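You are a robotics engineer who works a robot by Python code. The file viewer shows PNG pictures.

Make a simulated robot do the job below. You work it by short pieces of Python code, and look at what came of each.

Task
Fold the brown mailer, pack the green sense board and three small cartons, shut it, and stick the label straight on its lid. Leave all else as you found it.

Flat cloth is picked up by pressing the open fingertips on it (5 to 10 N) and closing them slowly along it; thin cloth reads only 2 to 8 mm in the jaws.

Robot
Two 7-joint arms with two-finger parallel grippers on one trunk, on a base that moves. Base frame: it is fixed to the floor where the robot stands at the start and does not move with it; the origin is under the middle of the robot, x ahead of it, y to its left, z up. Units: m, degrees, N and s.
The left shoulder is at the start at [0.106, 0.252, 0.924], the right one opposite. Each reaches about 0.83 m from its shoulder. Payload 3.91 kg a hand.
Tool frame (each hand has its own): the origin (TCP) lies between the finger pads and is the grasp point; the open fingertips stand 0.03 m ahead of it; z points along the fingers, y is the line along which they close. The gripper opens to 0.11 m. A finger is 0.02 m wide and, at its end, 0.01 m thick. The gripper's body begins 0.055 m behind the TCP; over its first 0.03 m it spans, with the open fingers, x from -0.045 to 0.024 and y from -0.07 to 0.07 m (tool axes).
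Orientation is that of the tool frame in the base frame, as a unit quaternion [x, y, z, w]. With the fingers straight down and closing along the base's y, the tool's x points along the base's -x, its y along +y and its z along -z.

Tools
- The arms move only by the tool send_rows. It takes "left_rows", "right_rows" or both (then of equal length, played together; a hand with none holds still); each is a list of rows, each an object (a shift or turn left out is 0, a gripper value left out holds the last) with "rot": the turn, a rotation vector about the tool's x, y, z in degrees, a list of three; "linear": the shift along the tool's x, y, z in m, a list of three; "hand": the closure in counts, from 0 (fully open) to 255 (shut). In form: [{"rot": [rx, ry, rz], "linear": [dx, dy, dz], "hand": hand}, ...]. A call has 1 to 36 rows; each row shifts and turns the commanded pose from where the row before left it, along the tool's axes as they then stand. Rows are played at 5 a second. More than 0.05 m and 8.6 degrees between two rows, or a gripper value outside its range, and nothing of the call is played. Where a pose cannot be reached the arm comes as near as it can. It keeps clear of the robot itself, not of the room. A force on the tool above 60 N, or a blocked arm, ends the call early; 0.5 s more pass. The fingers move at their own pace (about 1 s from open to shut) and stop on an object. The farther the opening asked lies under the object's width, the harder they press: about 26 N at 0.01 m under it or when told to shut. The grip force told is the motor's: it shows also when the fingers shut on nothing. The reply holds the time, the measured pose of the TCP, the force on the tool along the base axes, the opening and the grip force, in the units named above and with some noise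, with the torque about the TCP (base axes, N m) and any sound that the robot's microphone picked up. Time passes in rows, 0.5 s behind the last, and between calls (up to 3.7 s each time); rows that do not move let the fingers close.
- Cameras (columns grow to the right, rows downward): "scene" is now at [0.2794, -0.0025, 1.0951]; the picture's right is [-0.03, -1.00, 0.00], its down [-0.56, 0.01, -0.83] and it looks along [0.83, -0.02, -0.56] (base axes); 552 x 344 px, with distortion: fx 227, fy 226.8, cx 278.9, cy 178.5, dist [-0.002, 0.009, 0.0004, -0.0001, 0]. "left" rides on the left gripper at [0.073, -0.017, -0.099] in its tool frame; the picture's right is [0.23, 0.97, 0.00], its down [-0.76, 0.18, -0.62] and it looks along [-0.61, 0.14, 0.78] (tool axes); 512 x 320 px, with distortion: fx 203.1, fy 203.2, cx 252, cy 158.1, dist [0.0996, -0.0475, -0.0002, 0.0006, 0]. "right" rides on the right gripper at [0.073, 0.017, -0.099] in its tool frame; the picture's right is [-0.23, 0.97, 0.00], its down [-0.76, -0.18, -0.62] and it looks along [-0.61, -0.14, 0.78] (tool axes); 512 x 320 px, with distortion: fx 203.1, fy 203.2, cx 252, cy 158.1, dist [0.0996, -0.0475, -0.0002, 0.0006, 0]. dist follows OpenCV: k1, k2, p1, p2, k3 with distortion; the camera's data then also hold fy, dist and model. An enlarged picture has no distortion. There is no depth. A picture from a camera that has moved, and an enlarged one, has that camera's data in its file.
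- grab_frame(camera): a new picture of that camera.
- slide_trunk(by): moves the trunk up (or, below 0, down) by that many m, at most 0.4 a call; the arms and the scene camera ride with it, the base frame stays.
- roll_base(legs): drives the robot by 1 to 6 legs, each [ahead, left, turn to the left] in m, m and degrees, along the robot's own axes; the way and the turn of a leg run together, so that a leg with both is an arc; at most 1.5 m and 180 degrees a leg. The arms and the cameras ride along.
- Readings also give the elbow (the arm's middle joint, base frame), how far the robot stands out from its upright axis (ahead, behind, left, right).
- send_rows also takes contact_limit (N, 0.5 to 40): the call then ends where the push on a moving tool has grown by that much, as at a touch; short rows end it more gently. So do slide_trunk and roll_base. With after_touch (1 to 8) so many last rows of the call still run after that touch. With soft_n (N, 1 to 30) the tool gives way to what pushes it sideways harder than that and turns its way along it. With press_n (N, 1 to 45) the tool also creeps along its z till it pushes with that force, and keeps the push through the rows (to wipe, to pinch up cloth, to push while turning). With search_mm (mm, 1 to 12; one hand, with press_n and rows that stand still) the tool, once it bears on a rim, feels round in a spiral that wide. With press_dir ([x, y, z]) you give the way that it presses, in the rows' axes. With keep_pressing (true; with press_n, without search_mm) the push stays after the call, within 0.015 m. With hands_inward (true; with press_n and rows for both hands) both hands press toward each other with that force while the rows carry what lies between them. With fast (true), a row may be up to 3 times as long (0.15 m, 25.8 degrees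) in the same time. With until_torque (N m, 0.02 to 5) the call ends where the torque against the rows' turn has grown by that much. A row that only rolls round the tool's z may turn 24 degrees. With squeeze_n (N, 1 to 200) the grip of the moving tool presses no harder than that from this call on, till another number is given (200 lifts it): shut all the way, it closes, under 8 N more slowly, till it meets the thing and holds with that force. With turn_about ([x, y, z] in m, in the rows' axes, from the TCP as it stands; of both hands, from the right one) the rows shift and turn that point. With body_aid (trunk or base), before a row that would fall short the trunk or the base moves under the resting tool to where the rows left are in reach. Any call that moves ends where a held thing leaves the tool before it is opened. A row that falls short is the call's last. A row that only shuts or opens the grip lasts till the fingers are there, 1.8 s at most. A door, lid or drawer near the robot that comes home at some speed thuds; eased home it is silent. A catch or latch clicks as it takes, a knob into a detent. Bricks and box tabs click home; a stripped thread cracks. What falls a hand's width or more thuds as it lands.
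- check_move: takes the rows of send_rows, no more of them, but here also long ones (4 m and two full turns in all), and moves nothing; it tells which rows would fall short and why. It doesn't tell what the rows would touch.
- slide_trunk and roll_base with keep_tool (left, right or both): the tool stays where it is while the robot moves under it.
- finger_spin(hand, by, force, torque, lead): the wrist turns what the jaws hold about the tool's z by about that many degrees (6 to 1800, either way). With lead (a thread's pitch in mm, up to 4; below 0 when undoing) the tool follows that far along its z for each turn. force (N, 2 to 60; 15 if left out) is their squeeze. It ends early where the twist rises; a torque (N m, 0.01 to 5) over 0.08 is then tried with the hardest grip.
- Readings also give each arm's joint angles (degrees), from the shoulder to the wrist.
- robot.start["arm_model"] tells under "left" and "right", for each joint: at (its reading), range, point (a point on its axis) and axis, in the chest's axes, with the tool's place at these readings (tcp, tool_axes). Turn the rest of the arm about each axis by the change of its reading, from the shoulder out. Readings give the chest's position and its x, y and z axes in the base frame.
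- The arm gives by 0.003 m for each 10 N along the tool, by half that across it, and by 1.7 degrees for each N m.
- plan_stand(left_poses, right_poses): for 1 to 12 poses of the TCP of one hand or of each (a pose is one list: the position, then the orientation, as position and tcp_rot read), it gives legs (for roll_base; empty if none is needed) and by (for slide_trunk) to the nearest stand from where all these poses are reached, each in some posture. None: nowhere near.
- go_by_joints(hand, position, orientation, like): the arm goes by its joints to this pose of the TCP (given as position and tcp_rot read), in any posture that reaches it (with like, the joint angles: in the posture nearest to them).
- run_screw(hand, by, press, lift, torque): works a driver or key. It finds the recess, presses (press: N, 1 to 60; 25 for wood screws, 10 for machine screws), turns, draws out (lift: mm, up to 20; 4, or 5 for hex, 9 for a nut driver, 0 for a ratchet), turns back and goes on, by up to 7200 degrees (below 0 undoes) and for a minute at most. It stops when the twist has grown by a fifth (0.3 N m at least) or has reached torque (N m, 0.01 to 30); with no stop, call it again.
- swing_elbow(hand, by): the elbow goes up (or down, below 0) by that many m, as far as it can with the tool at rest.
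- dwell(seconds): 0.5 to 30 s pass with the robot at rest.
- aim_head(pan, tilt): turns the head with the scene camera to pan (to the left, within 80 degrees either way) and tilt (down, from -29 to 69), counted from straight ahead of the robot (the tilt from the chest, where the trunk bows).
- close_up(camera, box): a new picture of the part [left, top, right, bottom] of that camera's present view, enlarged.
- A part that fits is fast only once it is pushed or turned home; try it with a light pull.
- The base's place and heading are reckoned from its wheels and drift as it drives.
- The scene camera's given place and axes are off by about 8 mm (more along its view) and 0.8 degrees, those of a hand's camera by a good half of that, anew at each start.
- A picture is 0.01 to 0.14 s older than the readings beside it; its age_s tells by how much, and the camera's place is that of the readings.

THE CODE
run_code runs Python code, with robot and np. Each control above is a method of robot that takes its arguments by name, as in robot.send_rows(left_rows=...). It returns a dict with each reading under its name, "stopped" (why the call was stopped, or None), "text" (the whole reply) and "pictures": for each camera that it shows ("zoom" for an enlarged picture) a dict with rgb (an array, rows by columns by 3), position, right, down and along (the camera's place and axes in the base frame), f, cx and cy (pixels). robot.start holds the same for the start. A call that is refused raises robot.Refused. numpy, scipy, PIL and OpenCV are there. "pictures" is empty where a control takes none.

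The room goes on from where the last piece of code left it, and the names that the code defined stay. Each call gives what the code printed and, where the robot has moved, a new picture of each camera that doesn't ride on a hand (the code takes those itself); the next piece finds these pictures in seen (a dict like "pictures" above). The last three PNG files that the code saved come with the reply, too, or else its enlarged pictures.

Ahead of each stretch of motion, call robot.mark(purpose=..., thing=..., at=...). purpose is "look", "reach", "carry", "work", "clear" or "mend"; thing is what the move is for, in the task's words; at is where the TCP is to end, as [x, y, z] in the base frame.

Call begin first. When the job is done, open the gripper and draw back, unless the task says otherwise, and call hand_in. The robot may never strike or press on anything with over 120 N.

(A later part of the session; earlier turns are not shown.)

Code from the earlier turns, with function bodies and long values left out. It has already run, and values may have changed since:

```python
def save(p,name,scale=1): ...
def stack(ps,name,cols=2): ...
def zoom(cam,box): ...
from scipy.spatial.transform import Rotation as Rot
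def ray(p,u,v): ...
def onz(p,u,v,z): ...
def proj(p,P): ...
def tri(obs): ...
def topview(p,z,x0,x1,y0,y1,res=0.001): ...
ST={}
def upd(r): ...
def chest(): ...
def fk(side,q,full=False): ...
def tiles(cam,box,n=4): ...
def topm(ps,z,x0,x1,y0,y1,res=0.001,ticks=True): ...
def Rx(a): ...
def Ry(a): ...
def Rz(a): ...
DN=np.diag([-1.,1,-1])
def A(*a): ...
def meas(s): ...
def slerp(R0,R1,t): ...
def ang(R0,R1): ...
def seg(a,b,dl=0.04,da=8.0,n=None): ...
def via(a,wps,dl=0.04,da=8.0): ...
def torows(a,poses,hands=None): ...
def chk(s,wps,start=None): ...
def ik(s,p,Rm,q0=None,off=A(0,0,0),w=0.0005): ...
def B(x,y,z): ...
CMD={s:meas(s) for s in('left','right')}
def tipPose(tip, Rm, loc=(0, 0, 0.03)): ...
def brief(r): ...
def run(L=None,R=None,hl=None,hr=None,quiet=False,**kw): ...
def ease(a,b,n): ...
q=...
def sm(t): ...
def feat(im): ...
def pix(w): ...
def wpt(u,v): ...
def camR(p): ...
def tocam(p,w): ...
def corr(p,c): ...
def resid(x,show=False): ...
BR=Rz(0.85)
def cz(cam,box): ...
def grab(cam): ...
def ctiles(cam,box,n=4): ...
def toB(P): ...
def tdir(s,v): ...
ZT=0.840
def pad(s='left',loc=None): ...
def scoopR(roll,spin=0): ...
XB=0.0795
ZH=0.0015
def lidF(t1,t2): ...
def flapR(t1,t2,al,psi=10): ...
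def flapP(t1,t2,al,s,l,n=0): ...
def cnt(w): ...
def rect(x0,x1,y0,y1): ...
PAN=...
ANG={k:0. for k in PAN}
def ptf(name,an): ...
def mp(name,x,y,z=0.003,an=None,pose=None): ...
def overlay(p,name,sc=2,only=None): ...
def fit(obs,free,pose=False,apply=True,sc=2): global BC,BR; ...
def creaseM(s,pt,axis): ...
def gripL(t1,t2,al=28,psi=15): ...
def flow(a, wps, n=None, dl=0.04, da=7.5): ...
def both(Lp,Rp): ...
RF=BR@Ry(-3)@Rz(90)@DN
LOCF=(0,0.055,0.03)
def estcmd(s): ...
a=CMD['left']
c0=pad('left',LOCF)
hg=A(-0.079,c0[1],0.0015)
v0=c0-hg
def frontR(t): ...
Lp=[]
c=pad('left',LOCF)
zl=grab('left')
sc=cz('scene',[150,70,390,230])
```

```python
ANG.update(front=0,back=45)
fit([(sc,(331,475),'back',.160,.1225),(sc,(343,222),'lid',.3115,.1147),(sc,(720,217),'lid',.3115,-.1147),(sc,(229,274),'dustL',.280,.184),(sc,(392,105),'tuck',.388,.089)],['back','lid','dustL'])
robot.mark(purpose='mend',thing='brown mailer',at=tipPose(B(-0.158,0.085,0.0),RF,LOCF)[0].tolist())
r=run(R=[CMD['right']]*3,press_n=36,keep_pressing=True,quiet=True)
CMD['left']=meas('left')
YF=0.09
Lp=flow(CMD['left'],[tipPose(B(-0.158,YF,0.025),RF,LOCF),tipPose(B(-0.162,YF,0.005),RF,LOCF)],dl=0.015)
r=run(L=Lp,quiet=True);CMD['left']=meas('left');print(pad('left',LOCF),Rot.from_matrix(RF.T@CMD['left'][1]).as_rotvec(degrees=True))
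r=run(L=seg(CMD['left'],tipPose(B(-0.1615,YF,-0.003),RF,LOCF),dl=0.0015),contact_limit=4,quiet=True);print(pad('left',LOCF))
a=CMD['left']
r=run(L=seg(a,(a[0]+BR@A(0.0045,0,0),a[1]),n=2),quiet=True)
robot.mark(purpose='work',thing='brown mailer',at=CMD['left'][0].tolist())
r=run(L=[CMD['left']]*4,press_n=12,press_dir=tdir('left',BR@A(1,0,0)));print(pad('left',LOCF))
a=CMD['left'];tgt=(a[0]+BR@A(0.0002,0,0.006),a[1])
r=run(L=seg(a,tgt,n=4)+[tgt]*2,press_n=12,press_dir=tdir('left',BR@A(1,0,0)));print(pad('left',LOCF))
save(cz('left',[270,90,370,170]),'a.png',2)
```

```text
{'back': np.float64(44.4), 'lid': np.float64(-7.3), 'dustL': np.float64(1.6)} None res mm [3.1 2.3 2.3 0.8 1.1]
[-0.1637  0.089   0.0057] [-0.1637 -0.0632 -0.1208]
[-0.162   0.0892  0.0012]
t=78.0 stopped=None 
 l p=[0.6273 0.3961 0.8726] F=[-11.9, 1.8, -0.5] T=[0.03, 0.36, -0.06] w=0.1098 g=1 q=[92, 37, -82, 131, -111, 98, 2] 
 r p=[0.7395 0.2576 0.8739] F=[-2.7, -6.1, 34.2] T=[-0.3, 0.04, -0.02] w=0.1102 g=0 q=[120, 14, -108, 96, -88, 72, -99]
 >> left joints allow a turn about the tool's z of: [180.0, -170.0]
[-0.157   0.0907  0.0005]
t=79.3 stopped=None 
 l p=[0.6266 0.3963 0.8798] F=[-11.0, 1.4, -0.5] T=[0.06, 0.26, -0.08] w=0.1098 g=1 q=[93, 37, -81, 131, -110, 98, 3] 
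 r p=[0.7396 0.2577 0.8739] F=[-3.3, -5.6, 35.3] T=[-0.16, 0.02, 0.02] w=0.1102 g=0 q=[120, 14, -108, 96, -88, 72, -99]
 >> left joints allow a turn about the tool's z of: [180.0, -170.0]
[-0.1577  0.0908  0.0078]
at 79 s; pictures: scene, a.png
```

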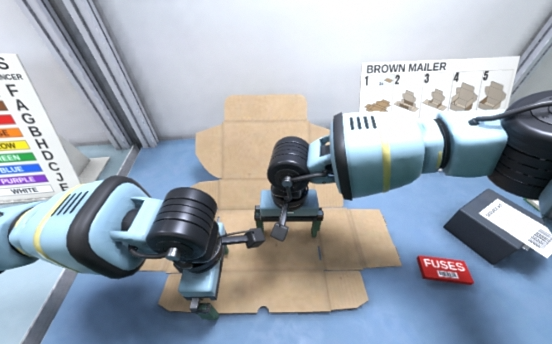

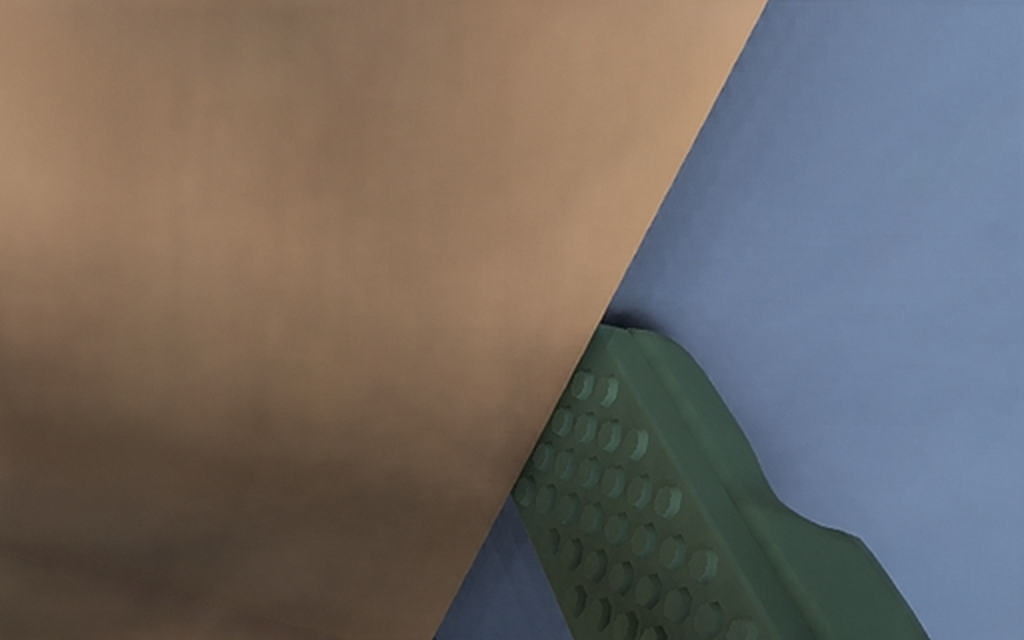

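```python
c0=pad('left',LOCF);hg=A(-0.079,c0[1],0.0015);v0=c0-hg
R0_=CMD['left'][1]
Lp=[tipPose(B(*(hg+Ry(th)@v0)),R0_,LOCF) for th in(2,4.5,7.5,10.5,14,17.5,21,25,29,33,37,41)]
robot.mark(purpose='work',thing='brown mailer',at=Lp[-1][0].tolist())
r=run(L=Lp+[Lp[-1]]*2,press_n=9,press_dir=tdir('left',BR@A(1,0,0)));c=pad('left',LOCF);print(c,np.linalg.norm(c-hg))
ANG.update(front=45)
zl=grab('left');overlay(zl,'a.png');save(cz('left',[270,90,370,170]),'b.png',2)
```

```text
t=82.6 stopped=None 
 l p=[0.6795 0.3964 0.9306] F=[-0.9, -0.4, 0.4] T=[-0.01, -0.01, 0.03] w=0.1095 g=0 q=[99, 36, -76, 124, -102, 101, -4] 
 r p=[0.7397 0.2577 0.8739] F=[-4.4, -5.4, 36.8] T=[-0.21, 0.1, -0.04] w=0.1102 g=0 q=[120, 14, -108, 96, -88, 73, -99]
 >> left joints allow a turn about the tool's z of: [170.0, -180.0]
[-0.1043  0.0899  0.0578] 0.06170868445457135
at 83 s; pictures: scene, a.png, b.png
```

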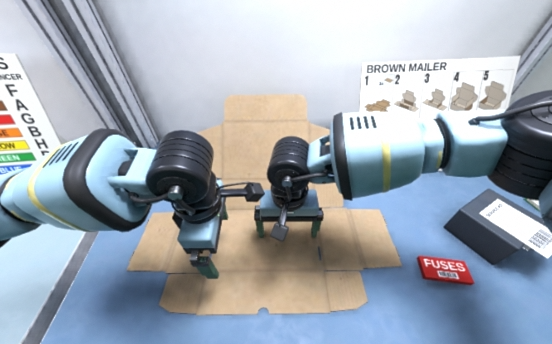

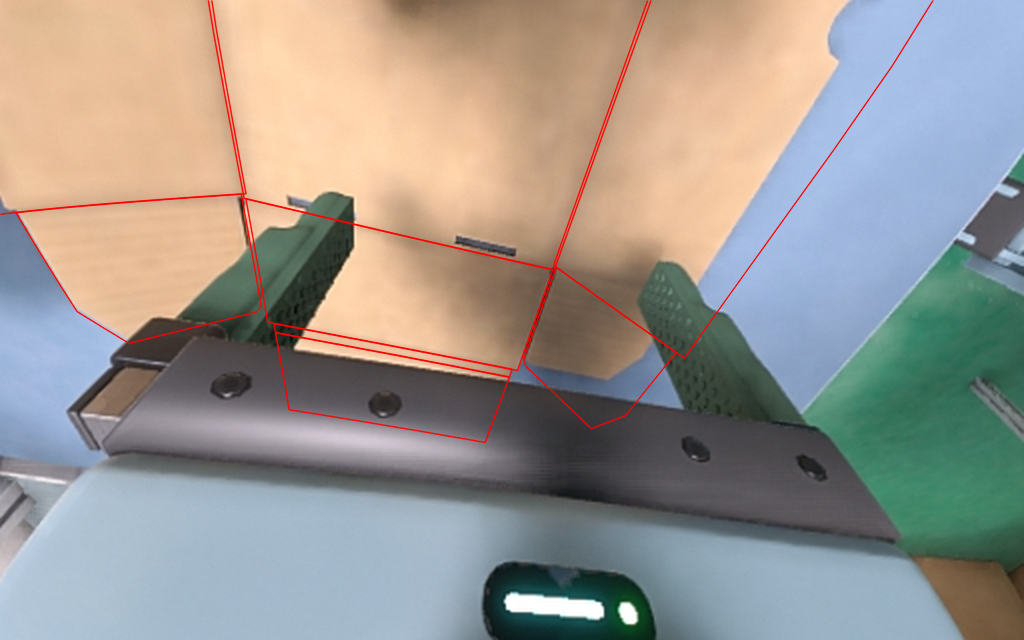

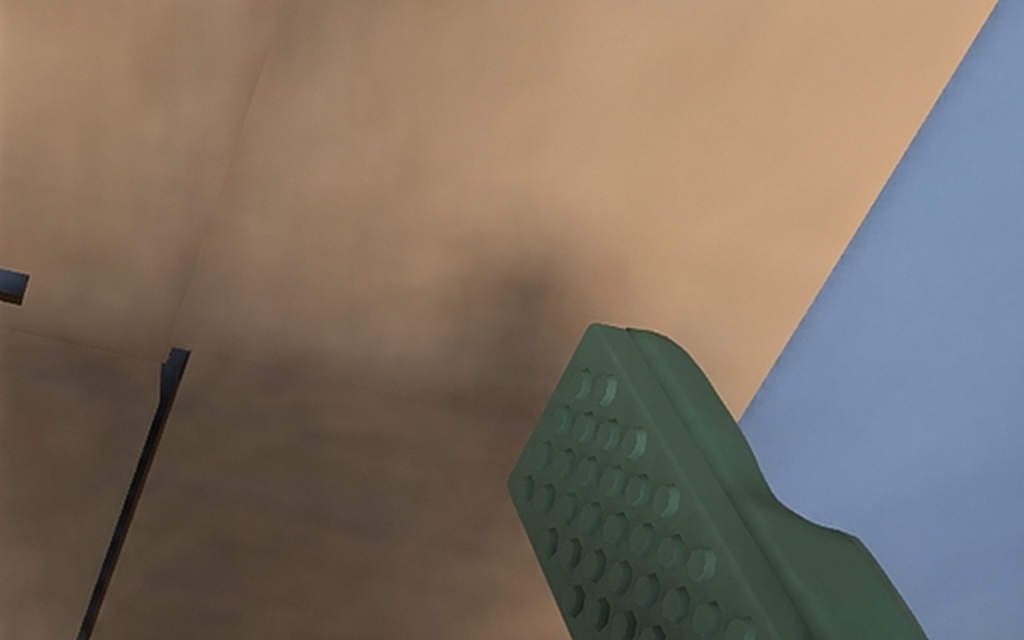

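```python
ANG.update(front=0)
RF=BR@Ry(-2.2)@Rz(90)@DN;YF=0.078
robot.mark(purpose='mend',thing='brown mailer',at=tipPose(B(-0.158,YF,0.0),RF,LOCF)[0].tolist())
CMD['left']=meas('left')
Lp=flow(CMD['left'],[tipPose(B(-0.155,YF,0.025),RF,LOCF),tipPose(B(-0.160,YF,0.005),RF,LOCF)],dl=0.02)
r=run(L=Lp,quiet=True);CMD['left']=meas('left');print(pad('left',LOCF),Rot.from_matrix(RF.T@CMD['left'][1]).as_rotvec(degrees=True))
r=run(L=seg(CMD['left'],tipPose(B(-0.1605,YF,-0.005),RF,LOCF),dl=0.002),contact_limit=9);print(pad('left',LOCF))
a=CMD['left']
r=run(L=seg(a,(a[0]+BR@A(0.005,0,0),a[1]),n=2),quiet=True)
robot.mark(purpose='work',thing='brown mailer',at=tipPose(B(-0.11,YF,0.073),RF,LOCF)[0].tolist())
r=run(L=[CMD['left']]*4,press_n=15,press_dir=tdir('left',BR@A(1,0,0)));c0=pad('left',LOCF);print(c0)
pics=[cz('left',[300,115,364,155])]
hg=A(-0.079,c0[1],0.0015);v0=c0-hg;R0_=CMD['left'][1];prev=0
for th in(4,8,12,16,21):
    CMD['left']=tipPose(B(*(hg+Ry(prev)@v0)),R0_,LOCF)
    Lp=[tipPose(B(*(hg+Ry(t)@v0)),R0_,LOCF) for t in np.linspace(prev,th,3)[1:]]
    r=run(L=Lp,press_n=15,press_dir=tdir('left',BR@Ry(th*0.7)@A(1,0,0)),quiet=True);c=pad('left',LOCF);prev=th
    print(th,c,round(np.linalg.norm(c-hg),4),r['left_force'],r['left_torque'],'M',round(creaseM('left',B(*hg),BR[:,1]),3))
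    pics.append(cz('left',[300,115,364,155]))
    if abs(r['left_force'][0])<3: break
stack(pics,'a.png',3)
```

```text
[-0.1599  0.0752  0.0051] [ 0.0703  0.016  -0.0424]
t=85.7 stopped=stopped in row 6 (left hand): the force on the tool changed by as much as was asked (hand on the other arm); the commanded pose now lies on the row's line, as far along as the tool got 
 l p=[0.6239 0.3841 0.8721] F=[-0.5, 1.1, 1.0] T=[-0.21, 0.03, 0.07] w=0.1095 g=0 q=[92, 35, -82, 131, -111, 98, 4] 
 r p=[0.7397 0.2577 0.8739] F=[-3.6, -6.1, 35.5] T=[-0.16, 0.08, -0.01] w=0.1102 g=0 q=[120, 14, -108, 96, -88, 72, -99]
 >> left joints allow a turn about the tool's z of: [180.0, -170.0] | stopped in row 6 (left hand): the force on the tool changed by as much as was asked (hand on the other arm); the commanded pose now lies on the row's line, as far along as the tool got
[-0.1605  0.0779 -0.    ]
t=87.4 stopped=None 
 l p=[0.6281 0.3843 0.8731] F=[-15.0, 1.7, 1.0] T=[-0.31, -0.16, -0.22] w=0.1099 g=1 q=[92, 35, -81, 130, -111, 97, 2] 
 r p=[0.7399 0.2578 0.8739] F=[-0.6, -5.8, 33.0] T=[-0.17, 0.28, -0.02] w=0.1102 g=0 q=[120, 14, -108, 96, -88, 73, -100]
 >> left joints allow a turn about the tool's z of: [180.0, -170.0]
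[-0.1563  0.0787  0.001 ]
4 [-0.1569  0.0799  0.0055] 0.078 [-13.9, 2.5, -0.6] [-0.09, 0.28, -0.11] M -0.225
8 [-0.1558  0.0792  0.0103] 0.0773 [-11.3, 1.2, -0.1] [-0.04, 0.34, -0.03] M -0.112
12 [-0.1539  0.0804  0.016 ] 0.0763 [-14.1, 0.9, -1.7] [0.03, 0.36, -0.08] M -0.316
16 [-0.1451  0.0791  0.0219] 0.0692 [-1.0, 0.0, 0.6] [0.02, -0.02, -0.02] M -0.065
at 91 s; pictures: scene, a.png
```

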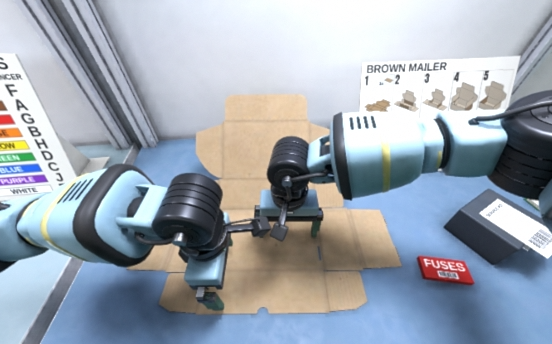

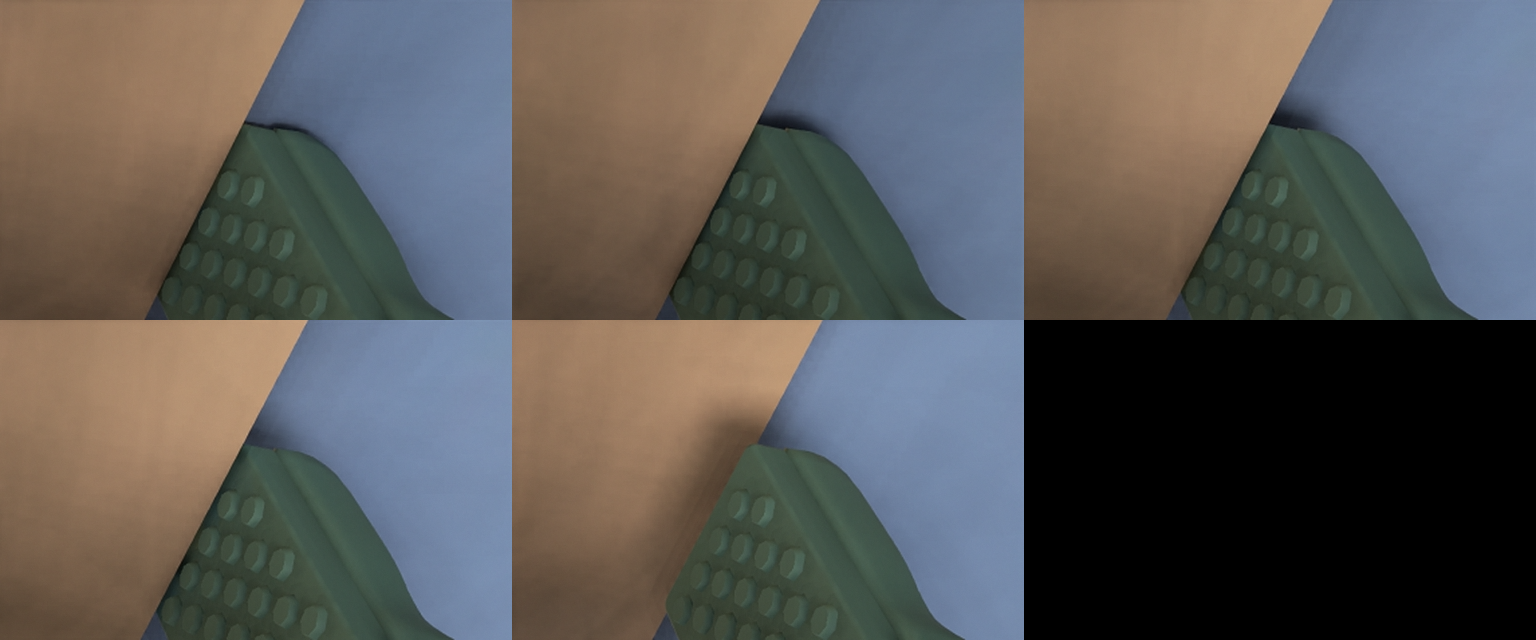

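```python
RE=BR@Rx(-2.5)@DN;LOCN=(0,0.055,0.03)
CMD['left']=meas('left');a=CMD['left']
Lp=flow(a,[(a[0]+BR@A(-0.005,0.035,0.005),slerp(a[1],RE,0.15)),tipPose(B(-0.113,0.203,0.018),RE,LOCN),tipPose(B(-0.113,0.202,0.006),RE,LOCN)],dl=0.02)
print(chk('left',Lp)['text'])
robot.mark(purpose='reach',thing='brown mailer',at=Lp[-1][0].tolist())
r=run(L=Lp);print(meas('left')[0]-CMD['left'][0],ang(meas('left')[1],CMD['left'][1]));CMD['left']=meas('left')
zl=grab('left');overlay(zl,'a.png');sc=cz('scene',[200,200,420,330]);overlay(sc,'b.png')
```

```text
every row is in reach
t=93.8 stopped=None 
 l p=[0.6161 0.4538 0.8785] F=[1.4, 0.4, 0.0] T=[0.02, 0.0, -0.02] w=0.1097 g=0 q=[96, 51, -85, 136, -106, 90, -94] 
 r p=[0.7392 0.2568 0.8723] F=[-3.2, -5.6, 35.5] T=[-0.25, 0.07, -0.1] w=0.1101 g=0 q=[120, 14, -108, 96, -88, 72, -99]
 >> left joints allow a turn about the tool's z of: [80.0, -270.0]
[-0.0005 -0.0002  0.0001] 0.17604002764923607
at 94 s; pictures: scene, a.png, b.png
```

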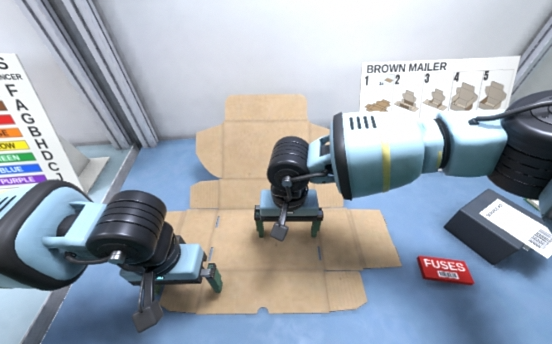

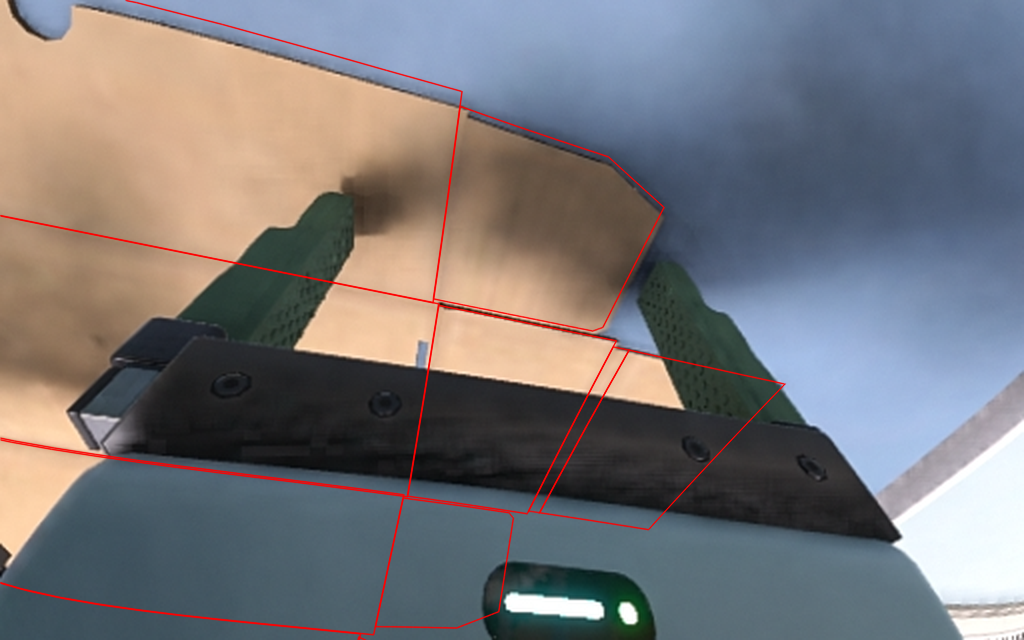

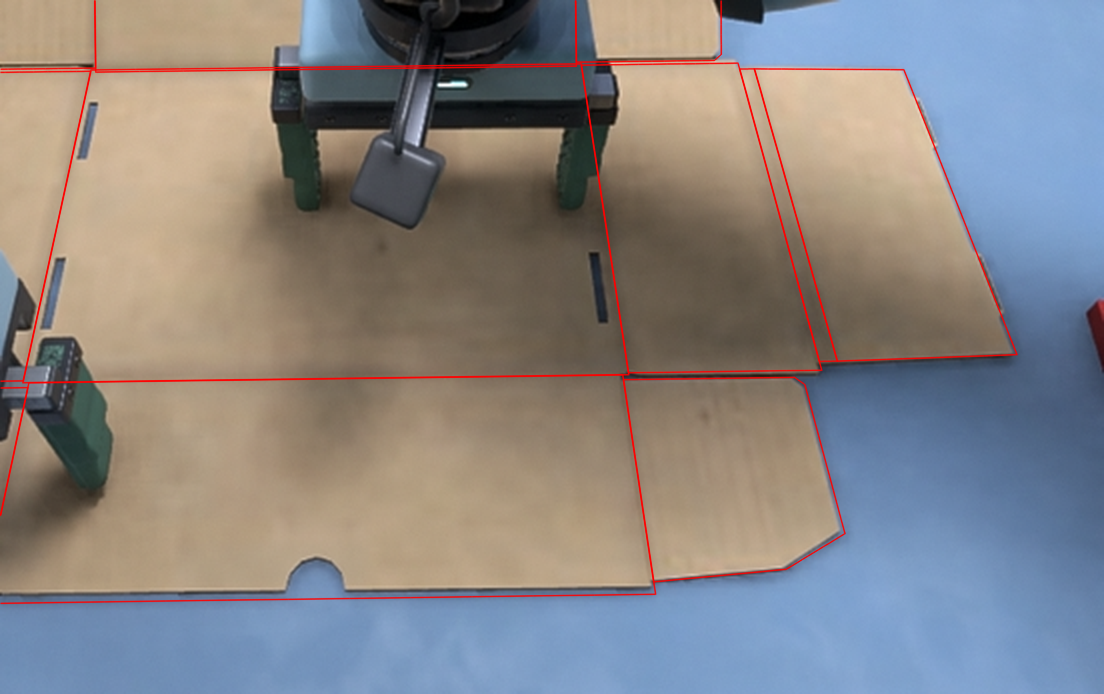

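```python
fit([(sc,(94,103),'base',.058,.1193),(sc,(83,158),'base',.026,.1193),(sc,(60,259),'base',-.026,.1193),(sc,(46,328),'base',-.058,.1193),(sc,(594,253),'base',-.026,-.1193),(sc,(602,322),'base',-.058,-.1193),(zl,(423,342),'base',-.058,.1193),(sc,(1015,354),'inR',-.0733,-.288),(sc,(905,70),'inR',.0733,-.288)],[],pose=True)
print(toB(onz(sc,653/2,586/2,.843)),toB(onz(zl,468/2,111/2,.843)),toB(onz(zl,659/2,212/2,.843)),toB(onz(zl,603/2,330/2,.843)))
PAN['front']=('base','x',-XB,-1,rect(-XB,-.158,-.1225,.1225))
RE=BR@Rx(-2.5)@DN
r=run(L=seg(CMD['left'],tipPose(B(-0.113,0.200,-0.004),RE,LOCN),dl=0.002),contact_limit=5,quiet=True);print(r['stopped'],r['left_force'],pad('left',LOCN))
a=CMD['left']
r=run(L=seg(a,(a[0]+BR@A(0,-0.004,0),a[1]),n=2),quiet=True)
robot.mark(purpose='work',thing='brown mailer',at=tipPose(B(-0.113,0.19,0.03),RE,LOCN)[0].tolist())
r=run(L=[CMD['left']]*4,press_n=9,press_dir=tdir('left',BR@A(0,-1,0)));c0=pad('left',LOCN);print(c0)
hg=A(c0[0],0.1225,0.0015);v0=c0-hg;R0_=CMD['left'][1]
Lp=[tipPose(B(*(hg+Rx(t)@v0)),R0_,LOCN) for t in(2,4.5,7,10,13,16)]
r=run(L=Lp,press_n=9,press_dir=tdir('left',BR@A(0,-1,0)));c=pad('left',LOCN);print(c,np.linalg.norm(c-hg))
ANG['efL']=14
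zl=grab('left');overlay(zl,'a.png');save(cz('left',[300,115,364,155]),'b.png',2)
```

```text
{} [0.7328 0.308  0.5803] res mm [0.6 0.6 0.3 0.4 0.5 1.2 0.7 0.6 1. ]
[-0.1576 -0.1238  0.003 ] [-0.1563  0.1239  0.003 ] [-0.1401  0.1952  0.003 ] [-0.0847  0.1965  0.003 ]
stopped in row 6 (left hand): the force on the tool changed by as much as was asked; the commanded pose now lies on the row's line, as far along as the tool got [0.4, -0.2, 1.8] [-0.1131  0.2006  0.0015]
t=97.1 stopped=None 
 l p=[0.618  0.4502 0.872 ] F=[1.0, 8.3, 0.5] T=[0.29, -0.02, -0.09] w=0.1102 g=1 q=[96, 49, -86, 136, -107, 90, -93] 
 r p=[0.7393 0.2568 0.8723] F=[-4.0, -7.2, 36.1] T=[-0.15, 0.03, -0.14] w=0.1101 g=0 q=[120, 14, -108, 96, -88, 72, -99]
 >> left joints allow a turn about the tool's z of: [80.0, -270.0]
[-0.1136  0.1974  0.0004]
t=98.8 stopped=None 
 l p=[0.6181 0.4473 0.8935] F=[-0.4, 7.3, 1.0] T=[0.28, 0.03, -0.02] w=0.1102 g=1 q=[98, 49, -84, 137, -104, 92, -93] 
 r p=[0.7393 0.2568 0.8723] F=[-1.6, -6.7, 36.0] T=[-0.18, 0.04, -0.11] w=0.1101 g=0 q=[120, 14, -108, 96, -88, 72, -99]
 >> left joints allow a turn about the tool's z of: [80.0, -270.0]
[-0.1132  0.1944  0.0218] 0.0747213657348854
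at 99 s; pictures: scene, a.png, b.png
```

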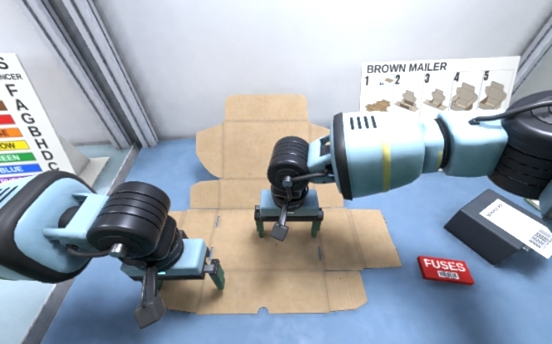

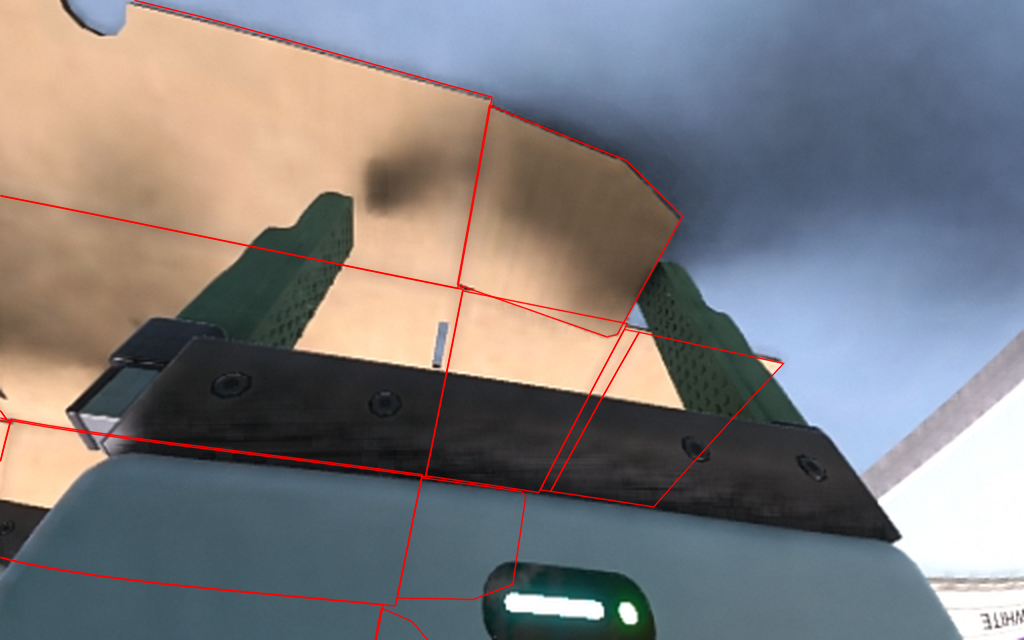

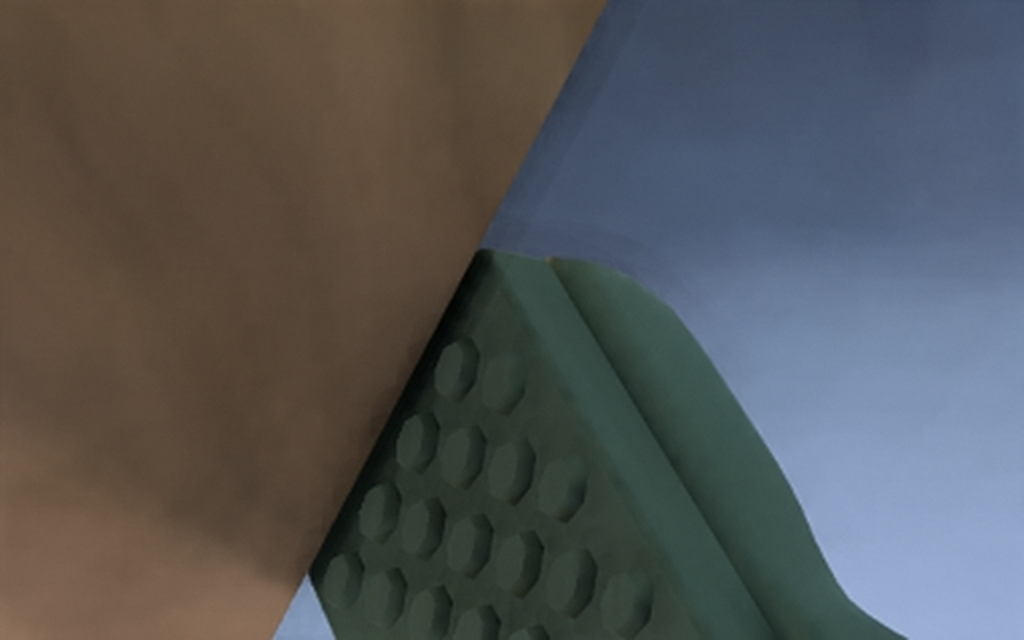

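```python
c0=pad('left',LOCN);v0=c0-hg
CMD['left']=tipPose(B(*c0),RE,LOCN)
Lp=[tipPose(B(*(hg+Rx(15*t)@v0)),BR@Rx(-(2.5+52.5*t))@DN,LOCN) for t in np.arange(1,13)/12]
print(chk('left',Lp)['text'])
robot.mark(purpose='work',thing='brown mailer',at=Lp[-1][0].tolist())
r=run(L=Lp,press_n=6,press_dir=tdir('left',BR@Rx(20)@A(0,-1,0)));c=pad('left',LOCN);print(c,np.linalg.norm(c-hg))
ANG['efL']=31
zl=grab('left');overlay(zl,'a.png');save(cz('left',[290,105,374,165]),'b.png',2)
```

```text
every row is in reach
t=101.6 stopped=None 
 l p=[0.6175 0.4829 0.9432] F=[-3.1, 15.0, 7.8] T=[1.0, 0.07, 0.03] w=0.1102 g=1 q=[79, 82, -69, 134, -60, 45, -150] 
 r p=[0.7393 0.2568 0.8723] F=[-2.6, -7.0, 35.6] T=[-0.2, 0.07, -0.08] w=0.1101 g=0 q=[120, 14, -108, 96, -88, 72, -99]
 >> left joints allow a turn about the tool's z of: [20.0, -320.0]
[-0.1137  0.1849  0.0412] 0.07395394772235893
at 102 s; pictures: scene, a.png, b.png
```

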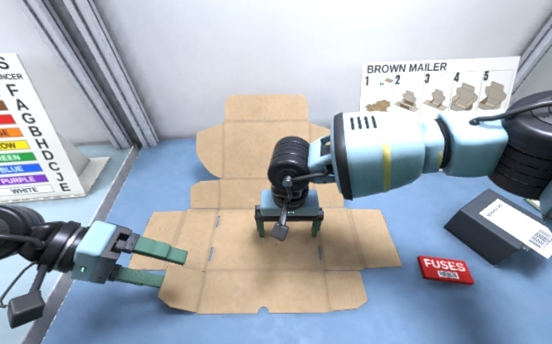

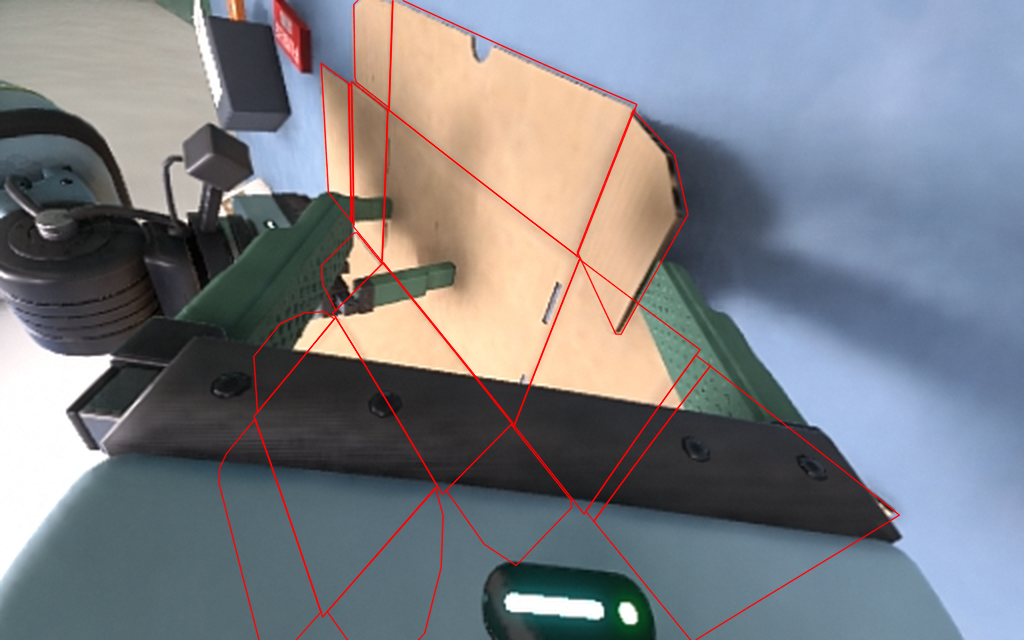

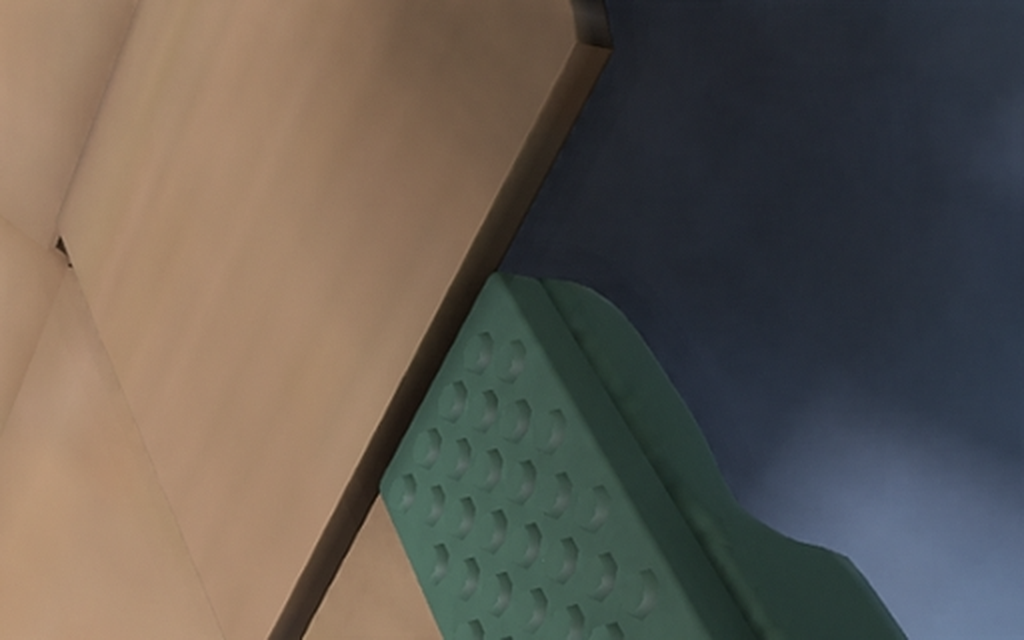

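```python
def earTip(rr,al,roll): return tipPose(B(*(hg+Rx(al)@A(0,rr,0))),BR@Rx(-roll)@DN,LOCN)
CMD['left']=estcmd('left');print(toB(CMD['left'][0]+CMD['left'][1]@A(*LOCN))-hg)
Lp=[earTip(0.0725,37,57),earTip(0.0725,43,59),earTip(0.0725,49,61),earTip(0.0725,55,62),earTip(0.072,60,62),earTip(0.071,64,62),earTip(0.069,68,62),earTip(0.066,70,62),earTip(0.062,70,62)]
print(chk('left',Lp)['text'])
robot.mark(purpose='work',thing='brown mailer',at=Lp[-1][0].tolist())
r=run(L=Lp,contact_limit=25);c=pad('left',LOCN)-hg;print(c,np.linalg.norm(c),np.degrees(np.arctan2(c[2],c[1])))
ANG['efL']=70
zl=grab('left');overlay(zl,'a.png');save(cz('scene',[110,220,230,320]),'b.png',2)
```

```text
[0.0005 0.0563 0.0368]
every row is in reach
t=104.1 stopped=None 
 l p=[0.6168 0.4474 0.9614] F=[0.4, 0.4, 0.1] T=[0.07, 0.01, 0.01] w=0.1097 g=0 q=[77, 79, -68, 135, -54, 39, -153] 
 r p=[0.7393 0.2568 0.8723] F=[-3.1, -4.3, 35.4] T=[-0.2, 0.03, -0.1] w=0.1101 g=0 q=[120, 14, -108, 96, -88, 72, -99]
 >> left joints allow a turn about the tool's z of: [20.0, -330.0]
[-0.0009  0.0176  0.0573] 0.05991130070952731 72.88552446952977
at 104 s; pictures: scene, a.png, b.png
```

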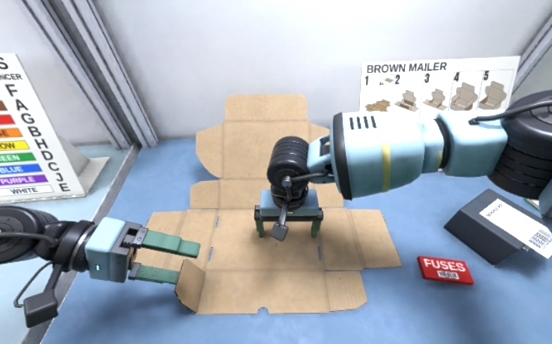

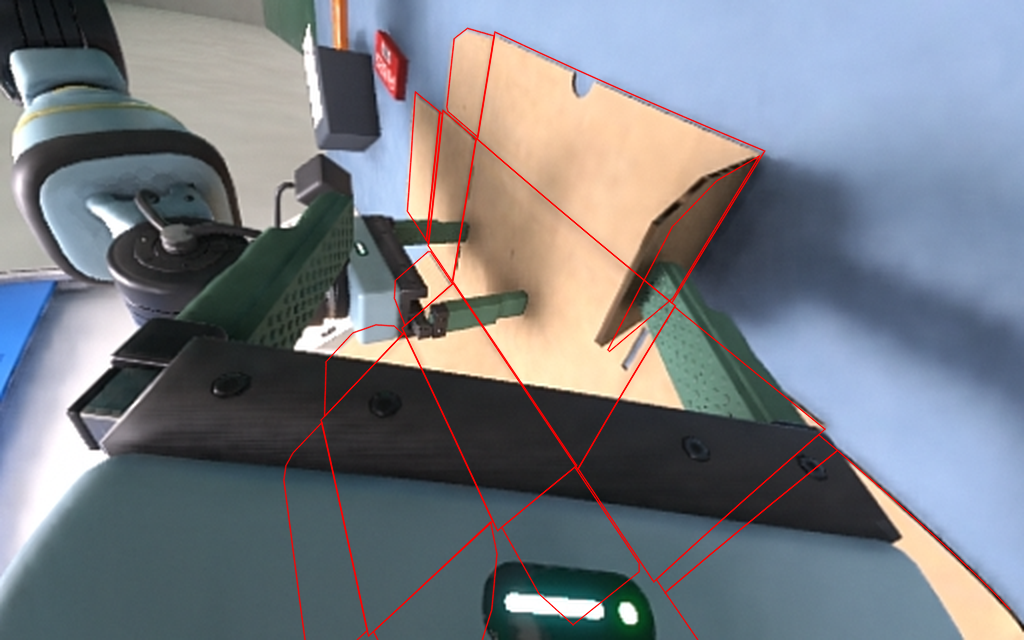

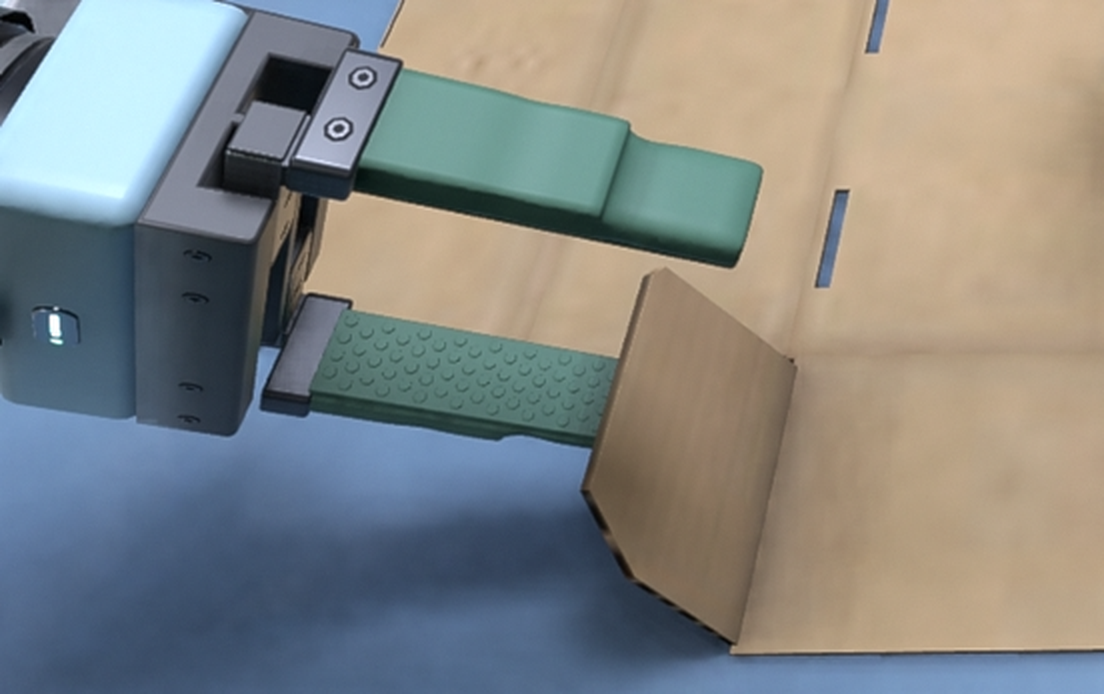

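```python
def boxpts(x0,x1,y0,y1,z0,z1,h=0.006):
    g=[np.linspace(a,b,max(2,int(np.ceil((b-a)/h))+1)) for a,b in((x0,x1),(y0,y1),(z0,z1))]
    P=np.stack(np.meshgrid(*g,indexing='ij'),-1);m=np.zeros(P.shape[:3],bool);m[[0,-1]]=1;m[:,[0,-1]]=1;m[:,:,[0,-1]]=1
    return P[m]
def gpts(s,w):
    f=np.vstack([boxpts(-.01,.01,w/2,w/2+.01,.005,.03,.004),boxpts(-.01,.01,w/2,w/2+.015,-.045,.005,.005),boxpts(-.012,.012,w/2-.001,w/2+.015,-.06,-.045)])
    f=np.vstack([f,f*A(1,-1,1)])
    cy=-.019 if s=='left' else .019
    th=np.linspace(0,2*np.pi,24,endpoint=False)
    wr=np.array([[r_*np.cos(t),r_*np.sin(t),z] for z,r_ in[(-.11,.04),(-.13,.04),(-.15,.045),(-.17,.058),(-.19,.062),(-.21,.058),(-.235,.04)] for t in th])
    b=np.vstack([boxpts(-.024,.024,-.058,.058,-.11,-.055),boxpts(-.045,-.024,-.022,.022,-.09,-.055),wr,boxpts(.064,.102,cy-.019,cy+.019,-.13,-.092),boxpts(.04,.07,cy/2-.008,cy/2+.008,-.135,-.115)])
    return f,b
from matplotlib.path import Path as MPath
def pdist(P,name,an=None):
    Rm,t=ptf(name,an or ANG);q=(toB(P)-t)@Rm;o=np.array(PAN[name][4]);ins=MPath(o).contains_points(q[:,:2])
    d=np.full(len(q),9.)
    for i in range(len(o)):
        a=o[i];e=o[(i+1)%len(o)]-a;u=np.clip((q[:,:2]-a)@e/(e@e),0,1);d=np.minimum(d,np.linalg.norm(q[:,:2]-a-u[:,None]*e,axis=1))
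    d[ins]=0;return float(np.min(np.hypot(d,np.maximum(np.abs(q[:,2]-.0015)-.0015,0))))
from scipy.spatial import cKDTree
def clear(s,pose,w,an=None,skip=(),other=None,ow=0.11,lim=0.012):
    f,b=[pose[0]+p@pose[1].T for p in gpts(s,w)];out={'tab':round(min(f[:,2].min(),b[:,2].min())-ZT,3)}
    for k in PAN:
        d=pdist(b,k,an)
        if d<lim: out['b:'+k]=round(d,3)
        if k not in skip:
            d=pdist(f,k,an)
            if d<lim*0.6: out['f:'+k]=round(d,3)
    o='right' if s=='left' else 'left';op=other or meas(o)
    g=np.vstack(gpts(o,ow));d=cKDTree(op[0]+g@op[1].T).query(np.vstack([f,b]))[0].min()
    if d<0.04: out['arm']=round(d,3)
    return out
def an_(**k): d=dict(ANG);d.update(k);return d
def earGrip(th,al,psi=20,w=0.003,l=0.026,s=0.040):
    an=an_(front=th,efL=al);Rm,_=ptf('efL',an);Rt=BR@Rm@Rx(-90)@Ry(-psi)@DN
    return tipPose(mp('efL',-XB-s,0.1225+l,0.0,an),Rt,(0,w/2,0.03)),an
q=None
for th,al in[(0,50),(15,50),(30,48),(45,42),(60,32),(75,20),(90,8),(100,0),(108,-5)]:
    ps,an=earGrip(th,al,psi=25)
    q,e,ea,el=ik('left',*ps,q);print(th,al,q.round(0),round(e,4),round(ea,1),el.round(2),clear('left',ps,0.003,an,skip=('efL',)))
```

```text
Traceback (most recent call last):
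  File "code48", line 14, in <module>
    from matplotlib.path import Path as MPath
ModuleNotFoundError: No module named 'matplotlib'
at 104 s; pictures: none, as the robot has not moved
```

```python
def pdist(P,name,an=None):
    Rm,t=ptf(name,an or ANG);q=(toB(P)-t)@Rm;o=np.array(PAN[name][4]);ins=np.zeros(len(q),bool)
    d=np.full(len(q),9.)
    for i in range(len(o)):
        a=o[i];b=o[(i+1)%len(o)];e=b-a;u=np.clip((q[:,:2]-a)@e/(e@e),0,1);d=np.minimum(d,np.linalg.norm(q[:,:2]-a-u[:,None]*e,axis=1))
        if abs(e[1])>1e-9: ins^=((a[1]>q[:,1])!=(b[1]>q[:,1]))&(q[:,0]<a[0]+(q[:,1]-a[1])*e[0]/e[1])
    d[ins]=0;return float(np.min(np.hypot(d,np.maximum(np.abs(q[:,2]-.0015)-.0015,0))))
from scipy.spatial import cKDTree
def clear(s,pose,w,an=None,skip=(),other=None,ow=0.11,lim=0.012):
    f,b=[pose[0]+p@pose[1].T for p in gpts(s,w)];out={'tab':round(float(min(f[:,2].min(),b[:,2].min())-ZT),3)}
    for k in PAN:
        d=pdist(b,k,an)
        if d<lim: out['b:'+k]=round(d,3)
        if k not in skip:
            d=pdist(f,k,an)
            if d<lim*0.6: out['f:'+k]=round(d,3)
    o='right' if s=='left' else 'left';op=other or meas(o)
    g=np.vstack(gpts(o,ow));d=cKDTree(op[0]+g@op[1].T).query(np.vstack([f,b]))[0].min()
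    if d<0.04: out['arm']=round(float(d),3)
    return out
def an_(**k): d=dict(ANG);d.update(k);return d
def earGrip(th,al,psi=20,w=0.003,l=0.026,s=0.040):
    an=an_(front=th,efL=al);Rm,_=ptf('efL',an);Rt=BR@Rm@Rx(-90)@Ry(-psi)@DN
    return tipPose(mp('efL',-XB-s,0.1225+l,0.0,an),Rt,(0,w/2,0.03)),an
q=None
for th,al in[(0,50),(15,50),(30,48),(45,42),(60,32),(75,20),(90,8),(100,0),(108,-5)]:
    ps,an=earGrip(th,al,psi=25)
    q,e,ea,el=ik('left',*ps,q);print(th,al,q.round(0),round(e,4),round(ea,1),el.round(2),clear('left',ps,0.003,an,skip=('efL',)))
print(chk('left',[earGrip(th,al,25)[0] for th,al in[(0,50),(15,50),(30,48),(45,42),(60,32),(75,20),(90,8),(100,0),(108,-5)]])['text'])
```

```text
0 50 [ 133.   74. -147.  144. -158.   21.  -67.] 0.0202 4.7 [0.45 0.84 1.15] {'tab': 0.011}
15 50 [ 144.   69. -147.  144. -119.   26.  -83.] 0.0028 0.7 [0.48 0.83 1.18] {'tab': 0.023}
30 48 [ 140.   67. -137.  136.  -80.   32. -107.] 0.0 0.0 [0.49 0.83 1.18] {'tab': 0.03}
45 42 [ 132.   67. -129.  126.  -55.   40. -119.] 0.0 0.0 [0.5  0.82 1.17] {'tab': 0.032}
60 32 [ 126.   67. -125.  118.  -38.   45. -122.] 0.0 0.0 [0.5  0.82 1.15] {'tab': 0.031}
75 20 [ 121.   68. -125.  114.  -26.   46. -118.] 0.0 0.0 [0.49 0.83 1.14] {'tab': 0.031}
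90 8 [ 120.   69. -126.  114.  -19.   43. -108.] 0.0 0.0 [0.49 0.83 1.13] {'tab': 0.032}
100 0 [ 121.   70. -129.  115.  -16.   40.  -99.] 0.0 0.0 [0.48 0.83 1.14] {'tab': 0.03}
108 -5 [ 123.   69. -131.  116.  -15.   39.  -90.] 0.0 0.0 [0.48 0.83 1.14] {'tab': 0.028}
left hand would fall short: row 1, 2 (row 1: joint 4 at its end (1 is at the shoulder); short by 0.039 m and 15.0 degrees; another posture of the arm reaches the last pose; with body_aid the robot looks for a place from which the rows are in reach)
at 104 s; pictures: scene
```

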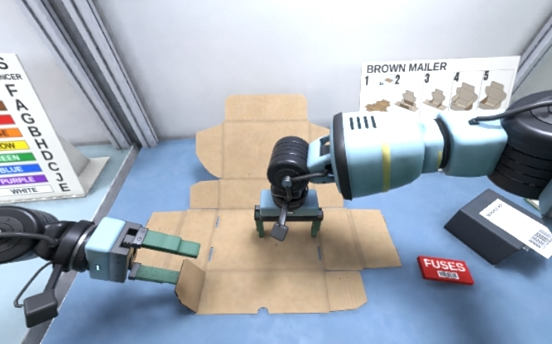

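```python
path=[(0,45),(8,45),(16,45),(24,45),(32,45),(40,45),(48,45),(55,45),(62,45),(69,45),(75,45)]
for psi in(0,6):
    print(psi,chk('left',[earGrip(th,al,psi,s=0.037)[0] for th,al in path])['text'])
    for th,al in path[::5]:
        ps,an=earGrip(th,al,psi,s=0.037);print(th,clear('left',ps,0.003,an,skip=('efL',)))
```

```text
0 every row is in reach
0 {'tab': 0.012}
40 {'tab': 0.027}
75 {'tab': 0.01, 'b:outL': 0.01, 'b:topL': 0.008, 'b:inL': 0.007}
6 every row is in reach
0 {'tab': 0.011}
40 {'tab': 0.027}
75 {'tab': 0.02}
at 104 s; pictures: scene
```

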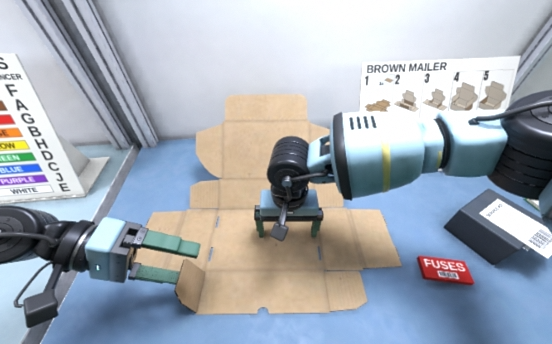

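```python
CMD['left']=meas('left');a=CMD['left'];tip0=a[0]+a[1]@A(*LOCN)
g,_=earGrip(0,45,6,s=0.037);tip1=g[0]+g[1]@A(0,0.0015,0.03)
Lp=[];H=[]
for k in range(1,9):
    t=k/8;w=0.11-(0.11-0.003)*t;u=min(1,t*1.3)
    Lp.append(tipPose(tip0+(tip1-tip0)*u+BR@A(0,0.008,0)*np.sin(np.pi*u),slerp(a[1],g[1],u),(0,w/2,0.03)));H.append(cnt(w+0.008))
robot.mark(purpose='reach',thing='brown mailer',at=g[0].tolist())
r=run(L=Lp+[g,g],hl=H+[255,255])
ANG.update(efL=45);overlay(grab('left'),'a.png')
Lp=[earGrip(th,45,6,s=0.037)[0] for th in(4,10,17,24,31,38,45,52,59,65,70,75)]
robot.mark(purpose='work',thing='brown mailer',at=Lp[-1][0].tolist())
r=run(L=Lp+[Lp[-1]]*2)
print('M',creaseM('left',B(-XB,0,ZH),BR[:,1]))
ANG.update(front=75);overlay(grab('left'),'b.png');overlay(cz('scene',[110,180,400,340]),'c.png')
```

```text
t=106.8 stopped=None 
 l p=[0.6117 0.4696 0.8809] F=[-1.1, 0.4, 0.0] T=[0.04, 0.05, 0.03] w=0.0023 g=26 q=[74, 79, -74, 137, -89, 38, -131] 
 r p=[0.7393 0.2568 0.8723] F=[-2.1, -4.9, 35.9] T=[-0.23, 0.04, -0.15] w=0.1101 g=0 q=[120, 14, -108, 96, -88, 72, -99]
 >> left joints allow a turn about the tool's z of: [40.0, -300.0]
t=110.1 stopped=None 
 l p=[0.6787 0.4699 0.8922] F=[0.3, 0.5, -0.4] T=[0.06, -0.24, 0.0] w=0.0024 g=26 q=[85, 50, -78, 86, -37, 91, -115] 
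 r p=[0.7394 0.2569 0.8723] F=[-2.8, -4.1, 34.8] T=[-0.21, 0.06, -0.06] w=0.1101 g=0 q=[120, 14, -108, 96, -88, 72, -99]
 >> left joints allow a turn about the tool's z of: [60.0, -320.0]
M -0.21432261408856712
at 110 s; pictures: scene, a.png, b.png, c.png
```

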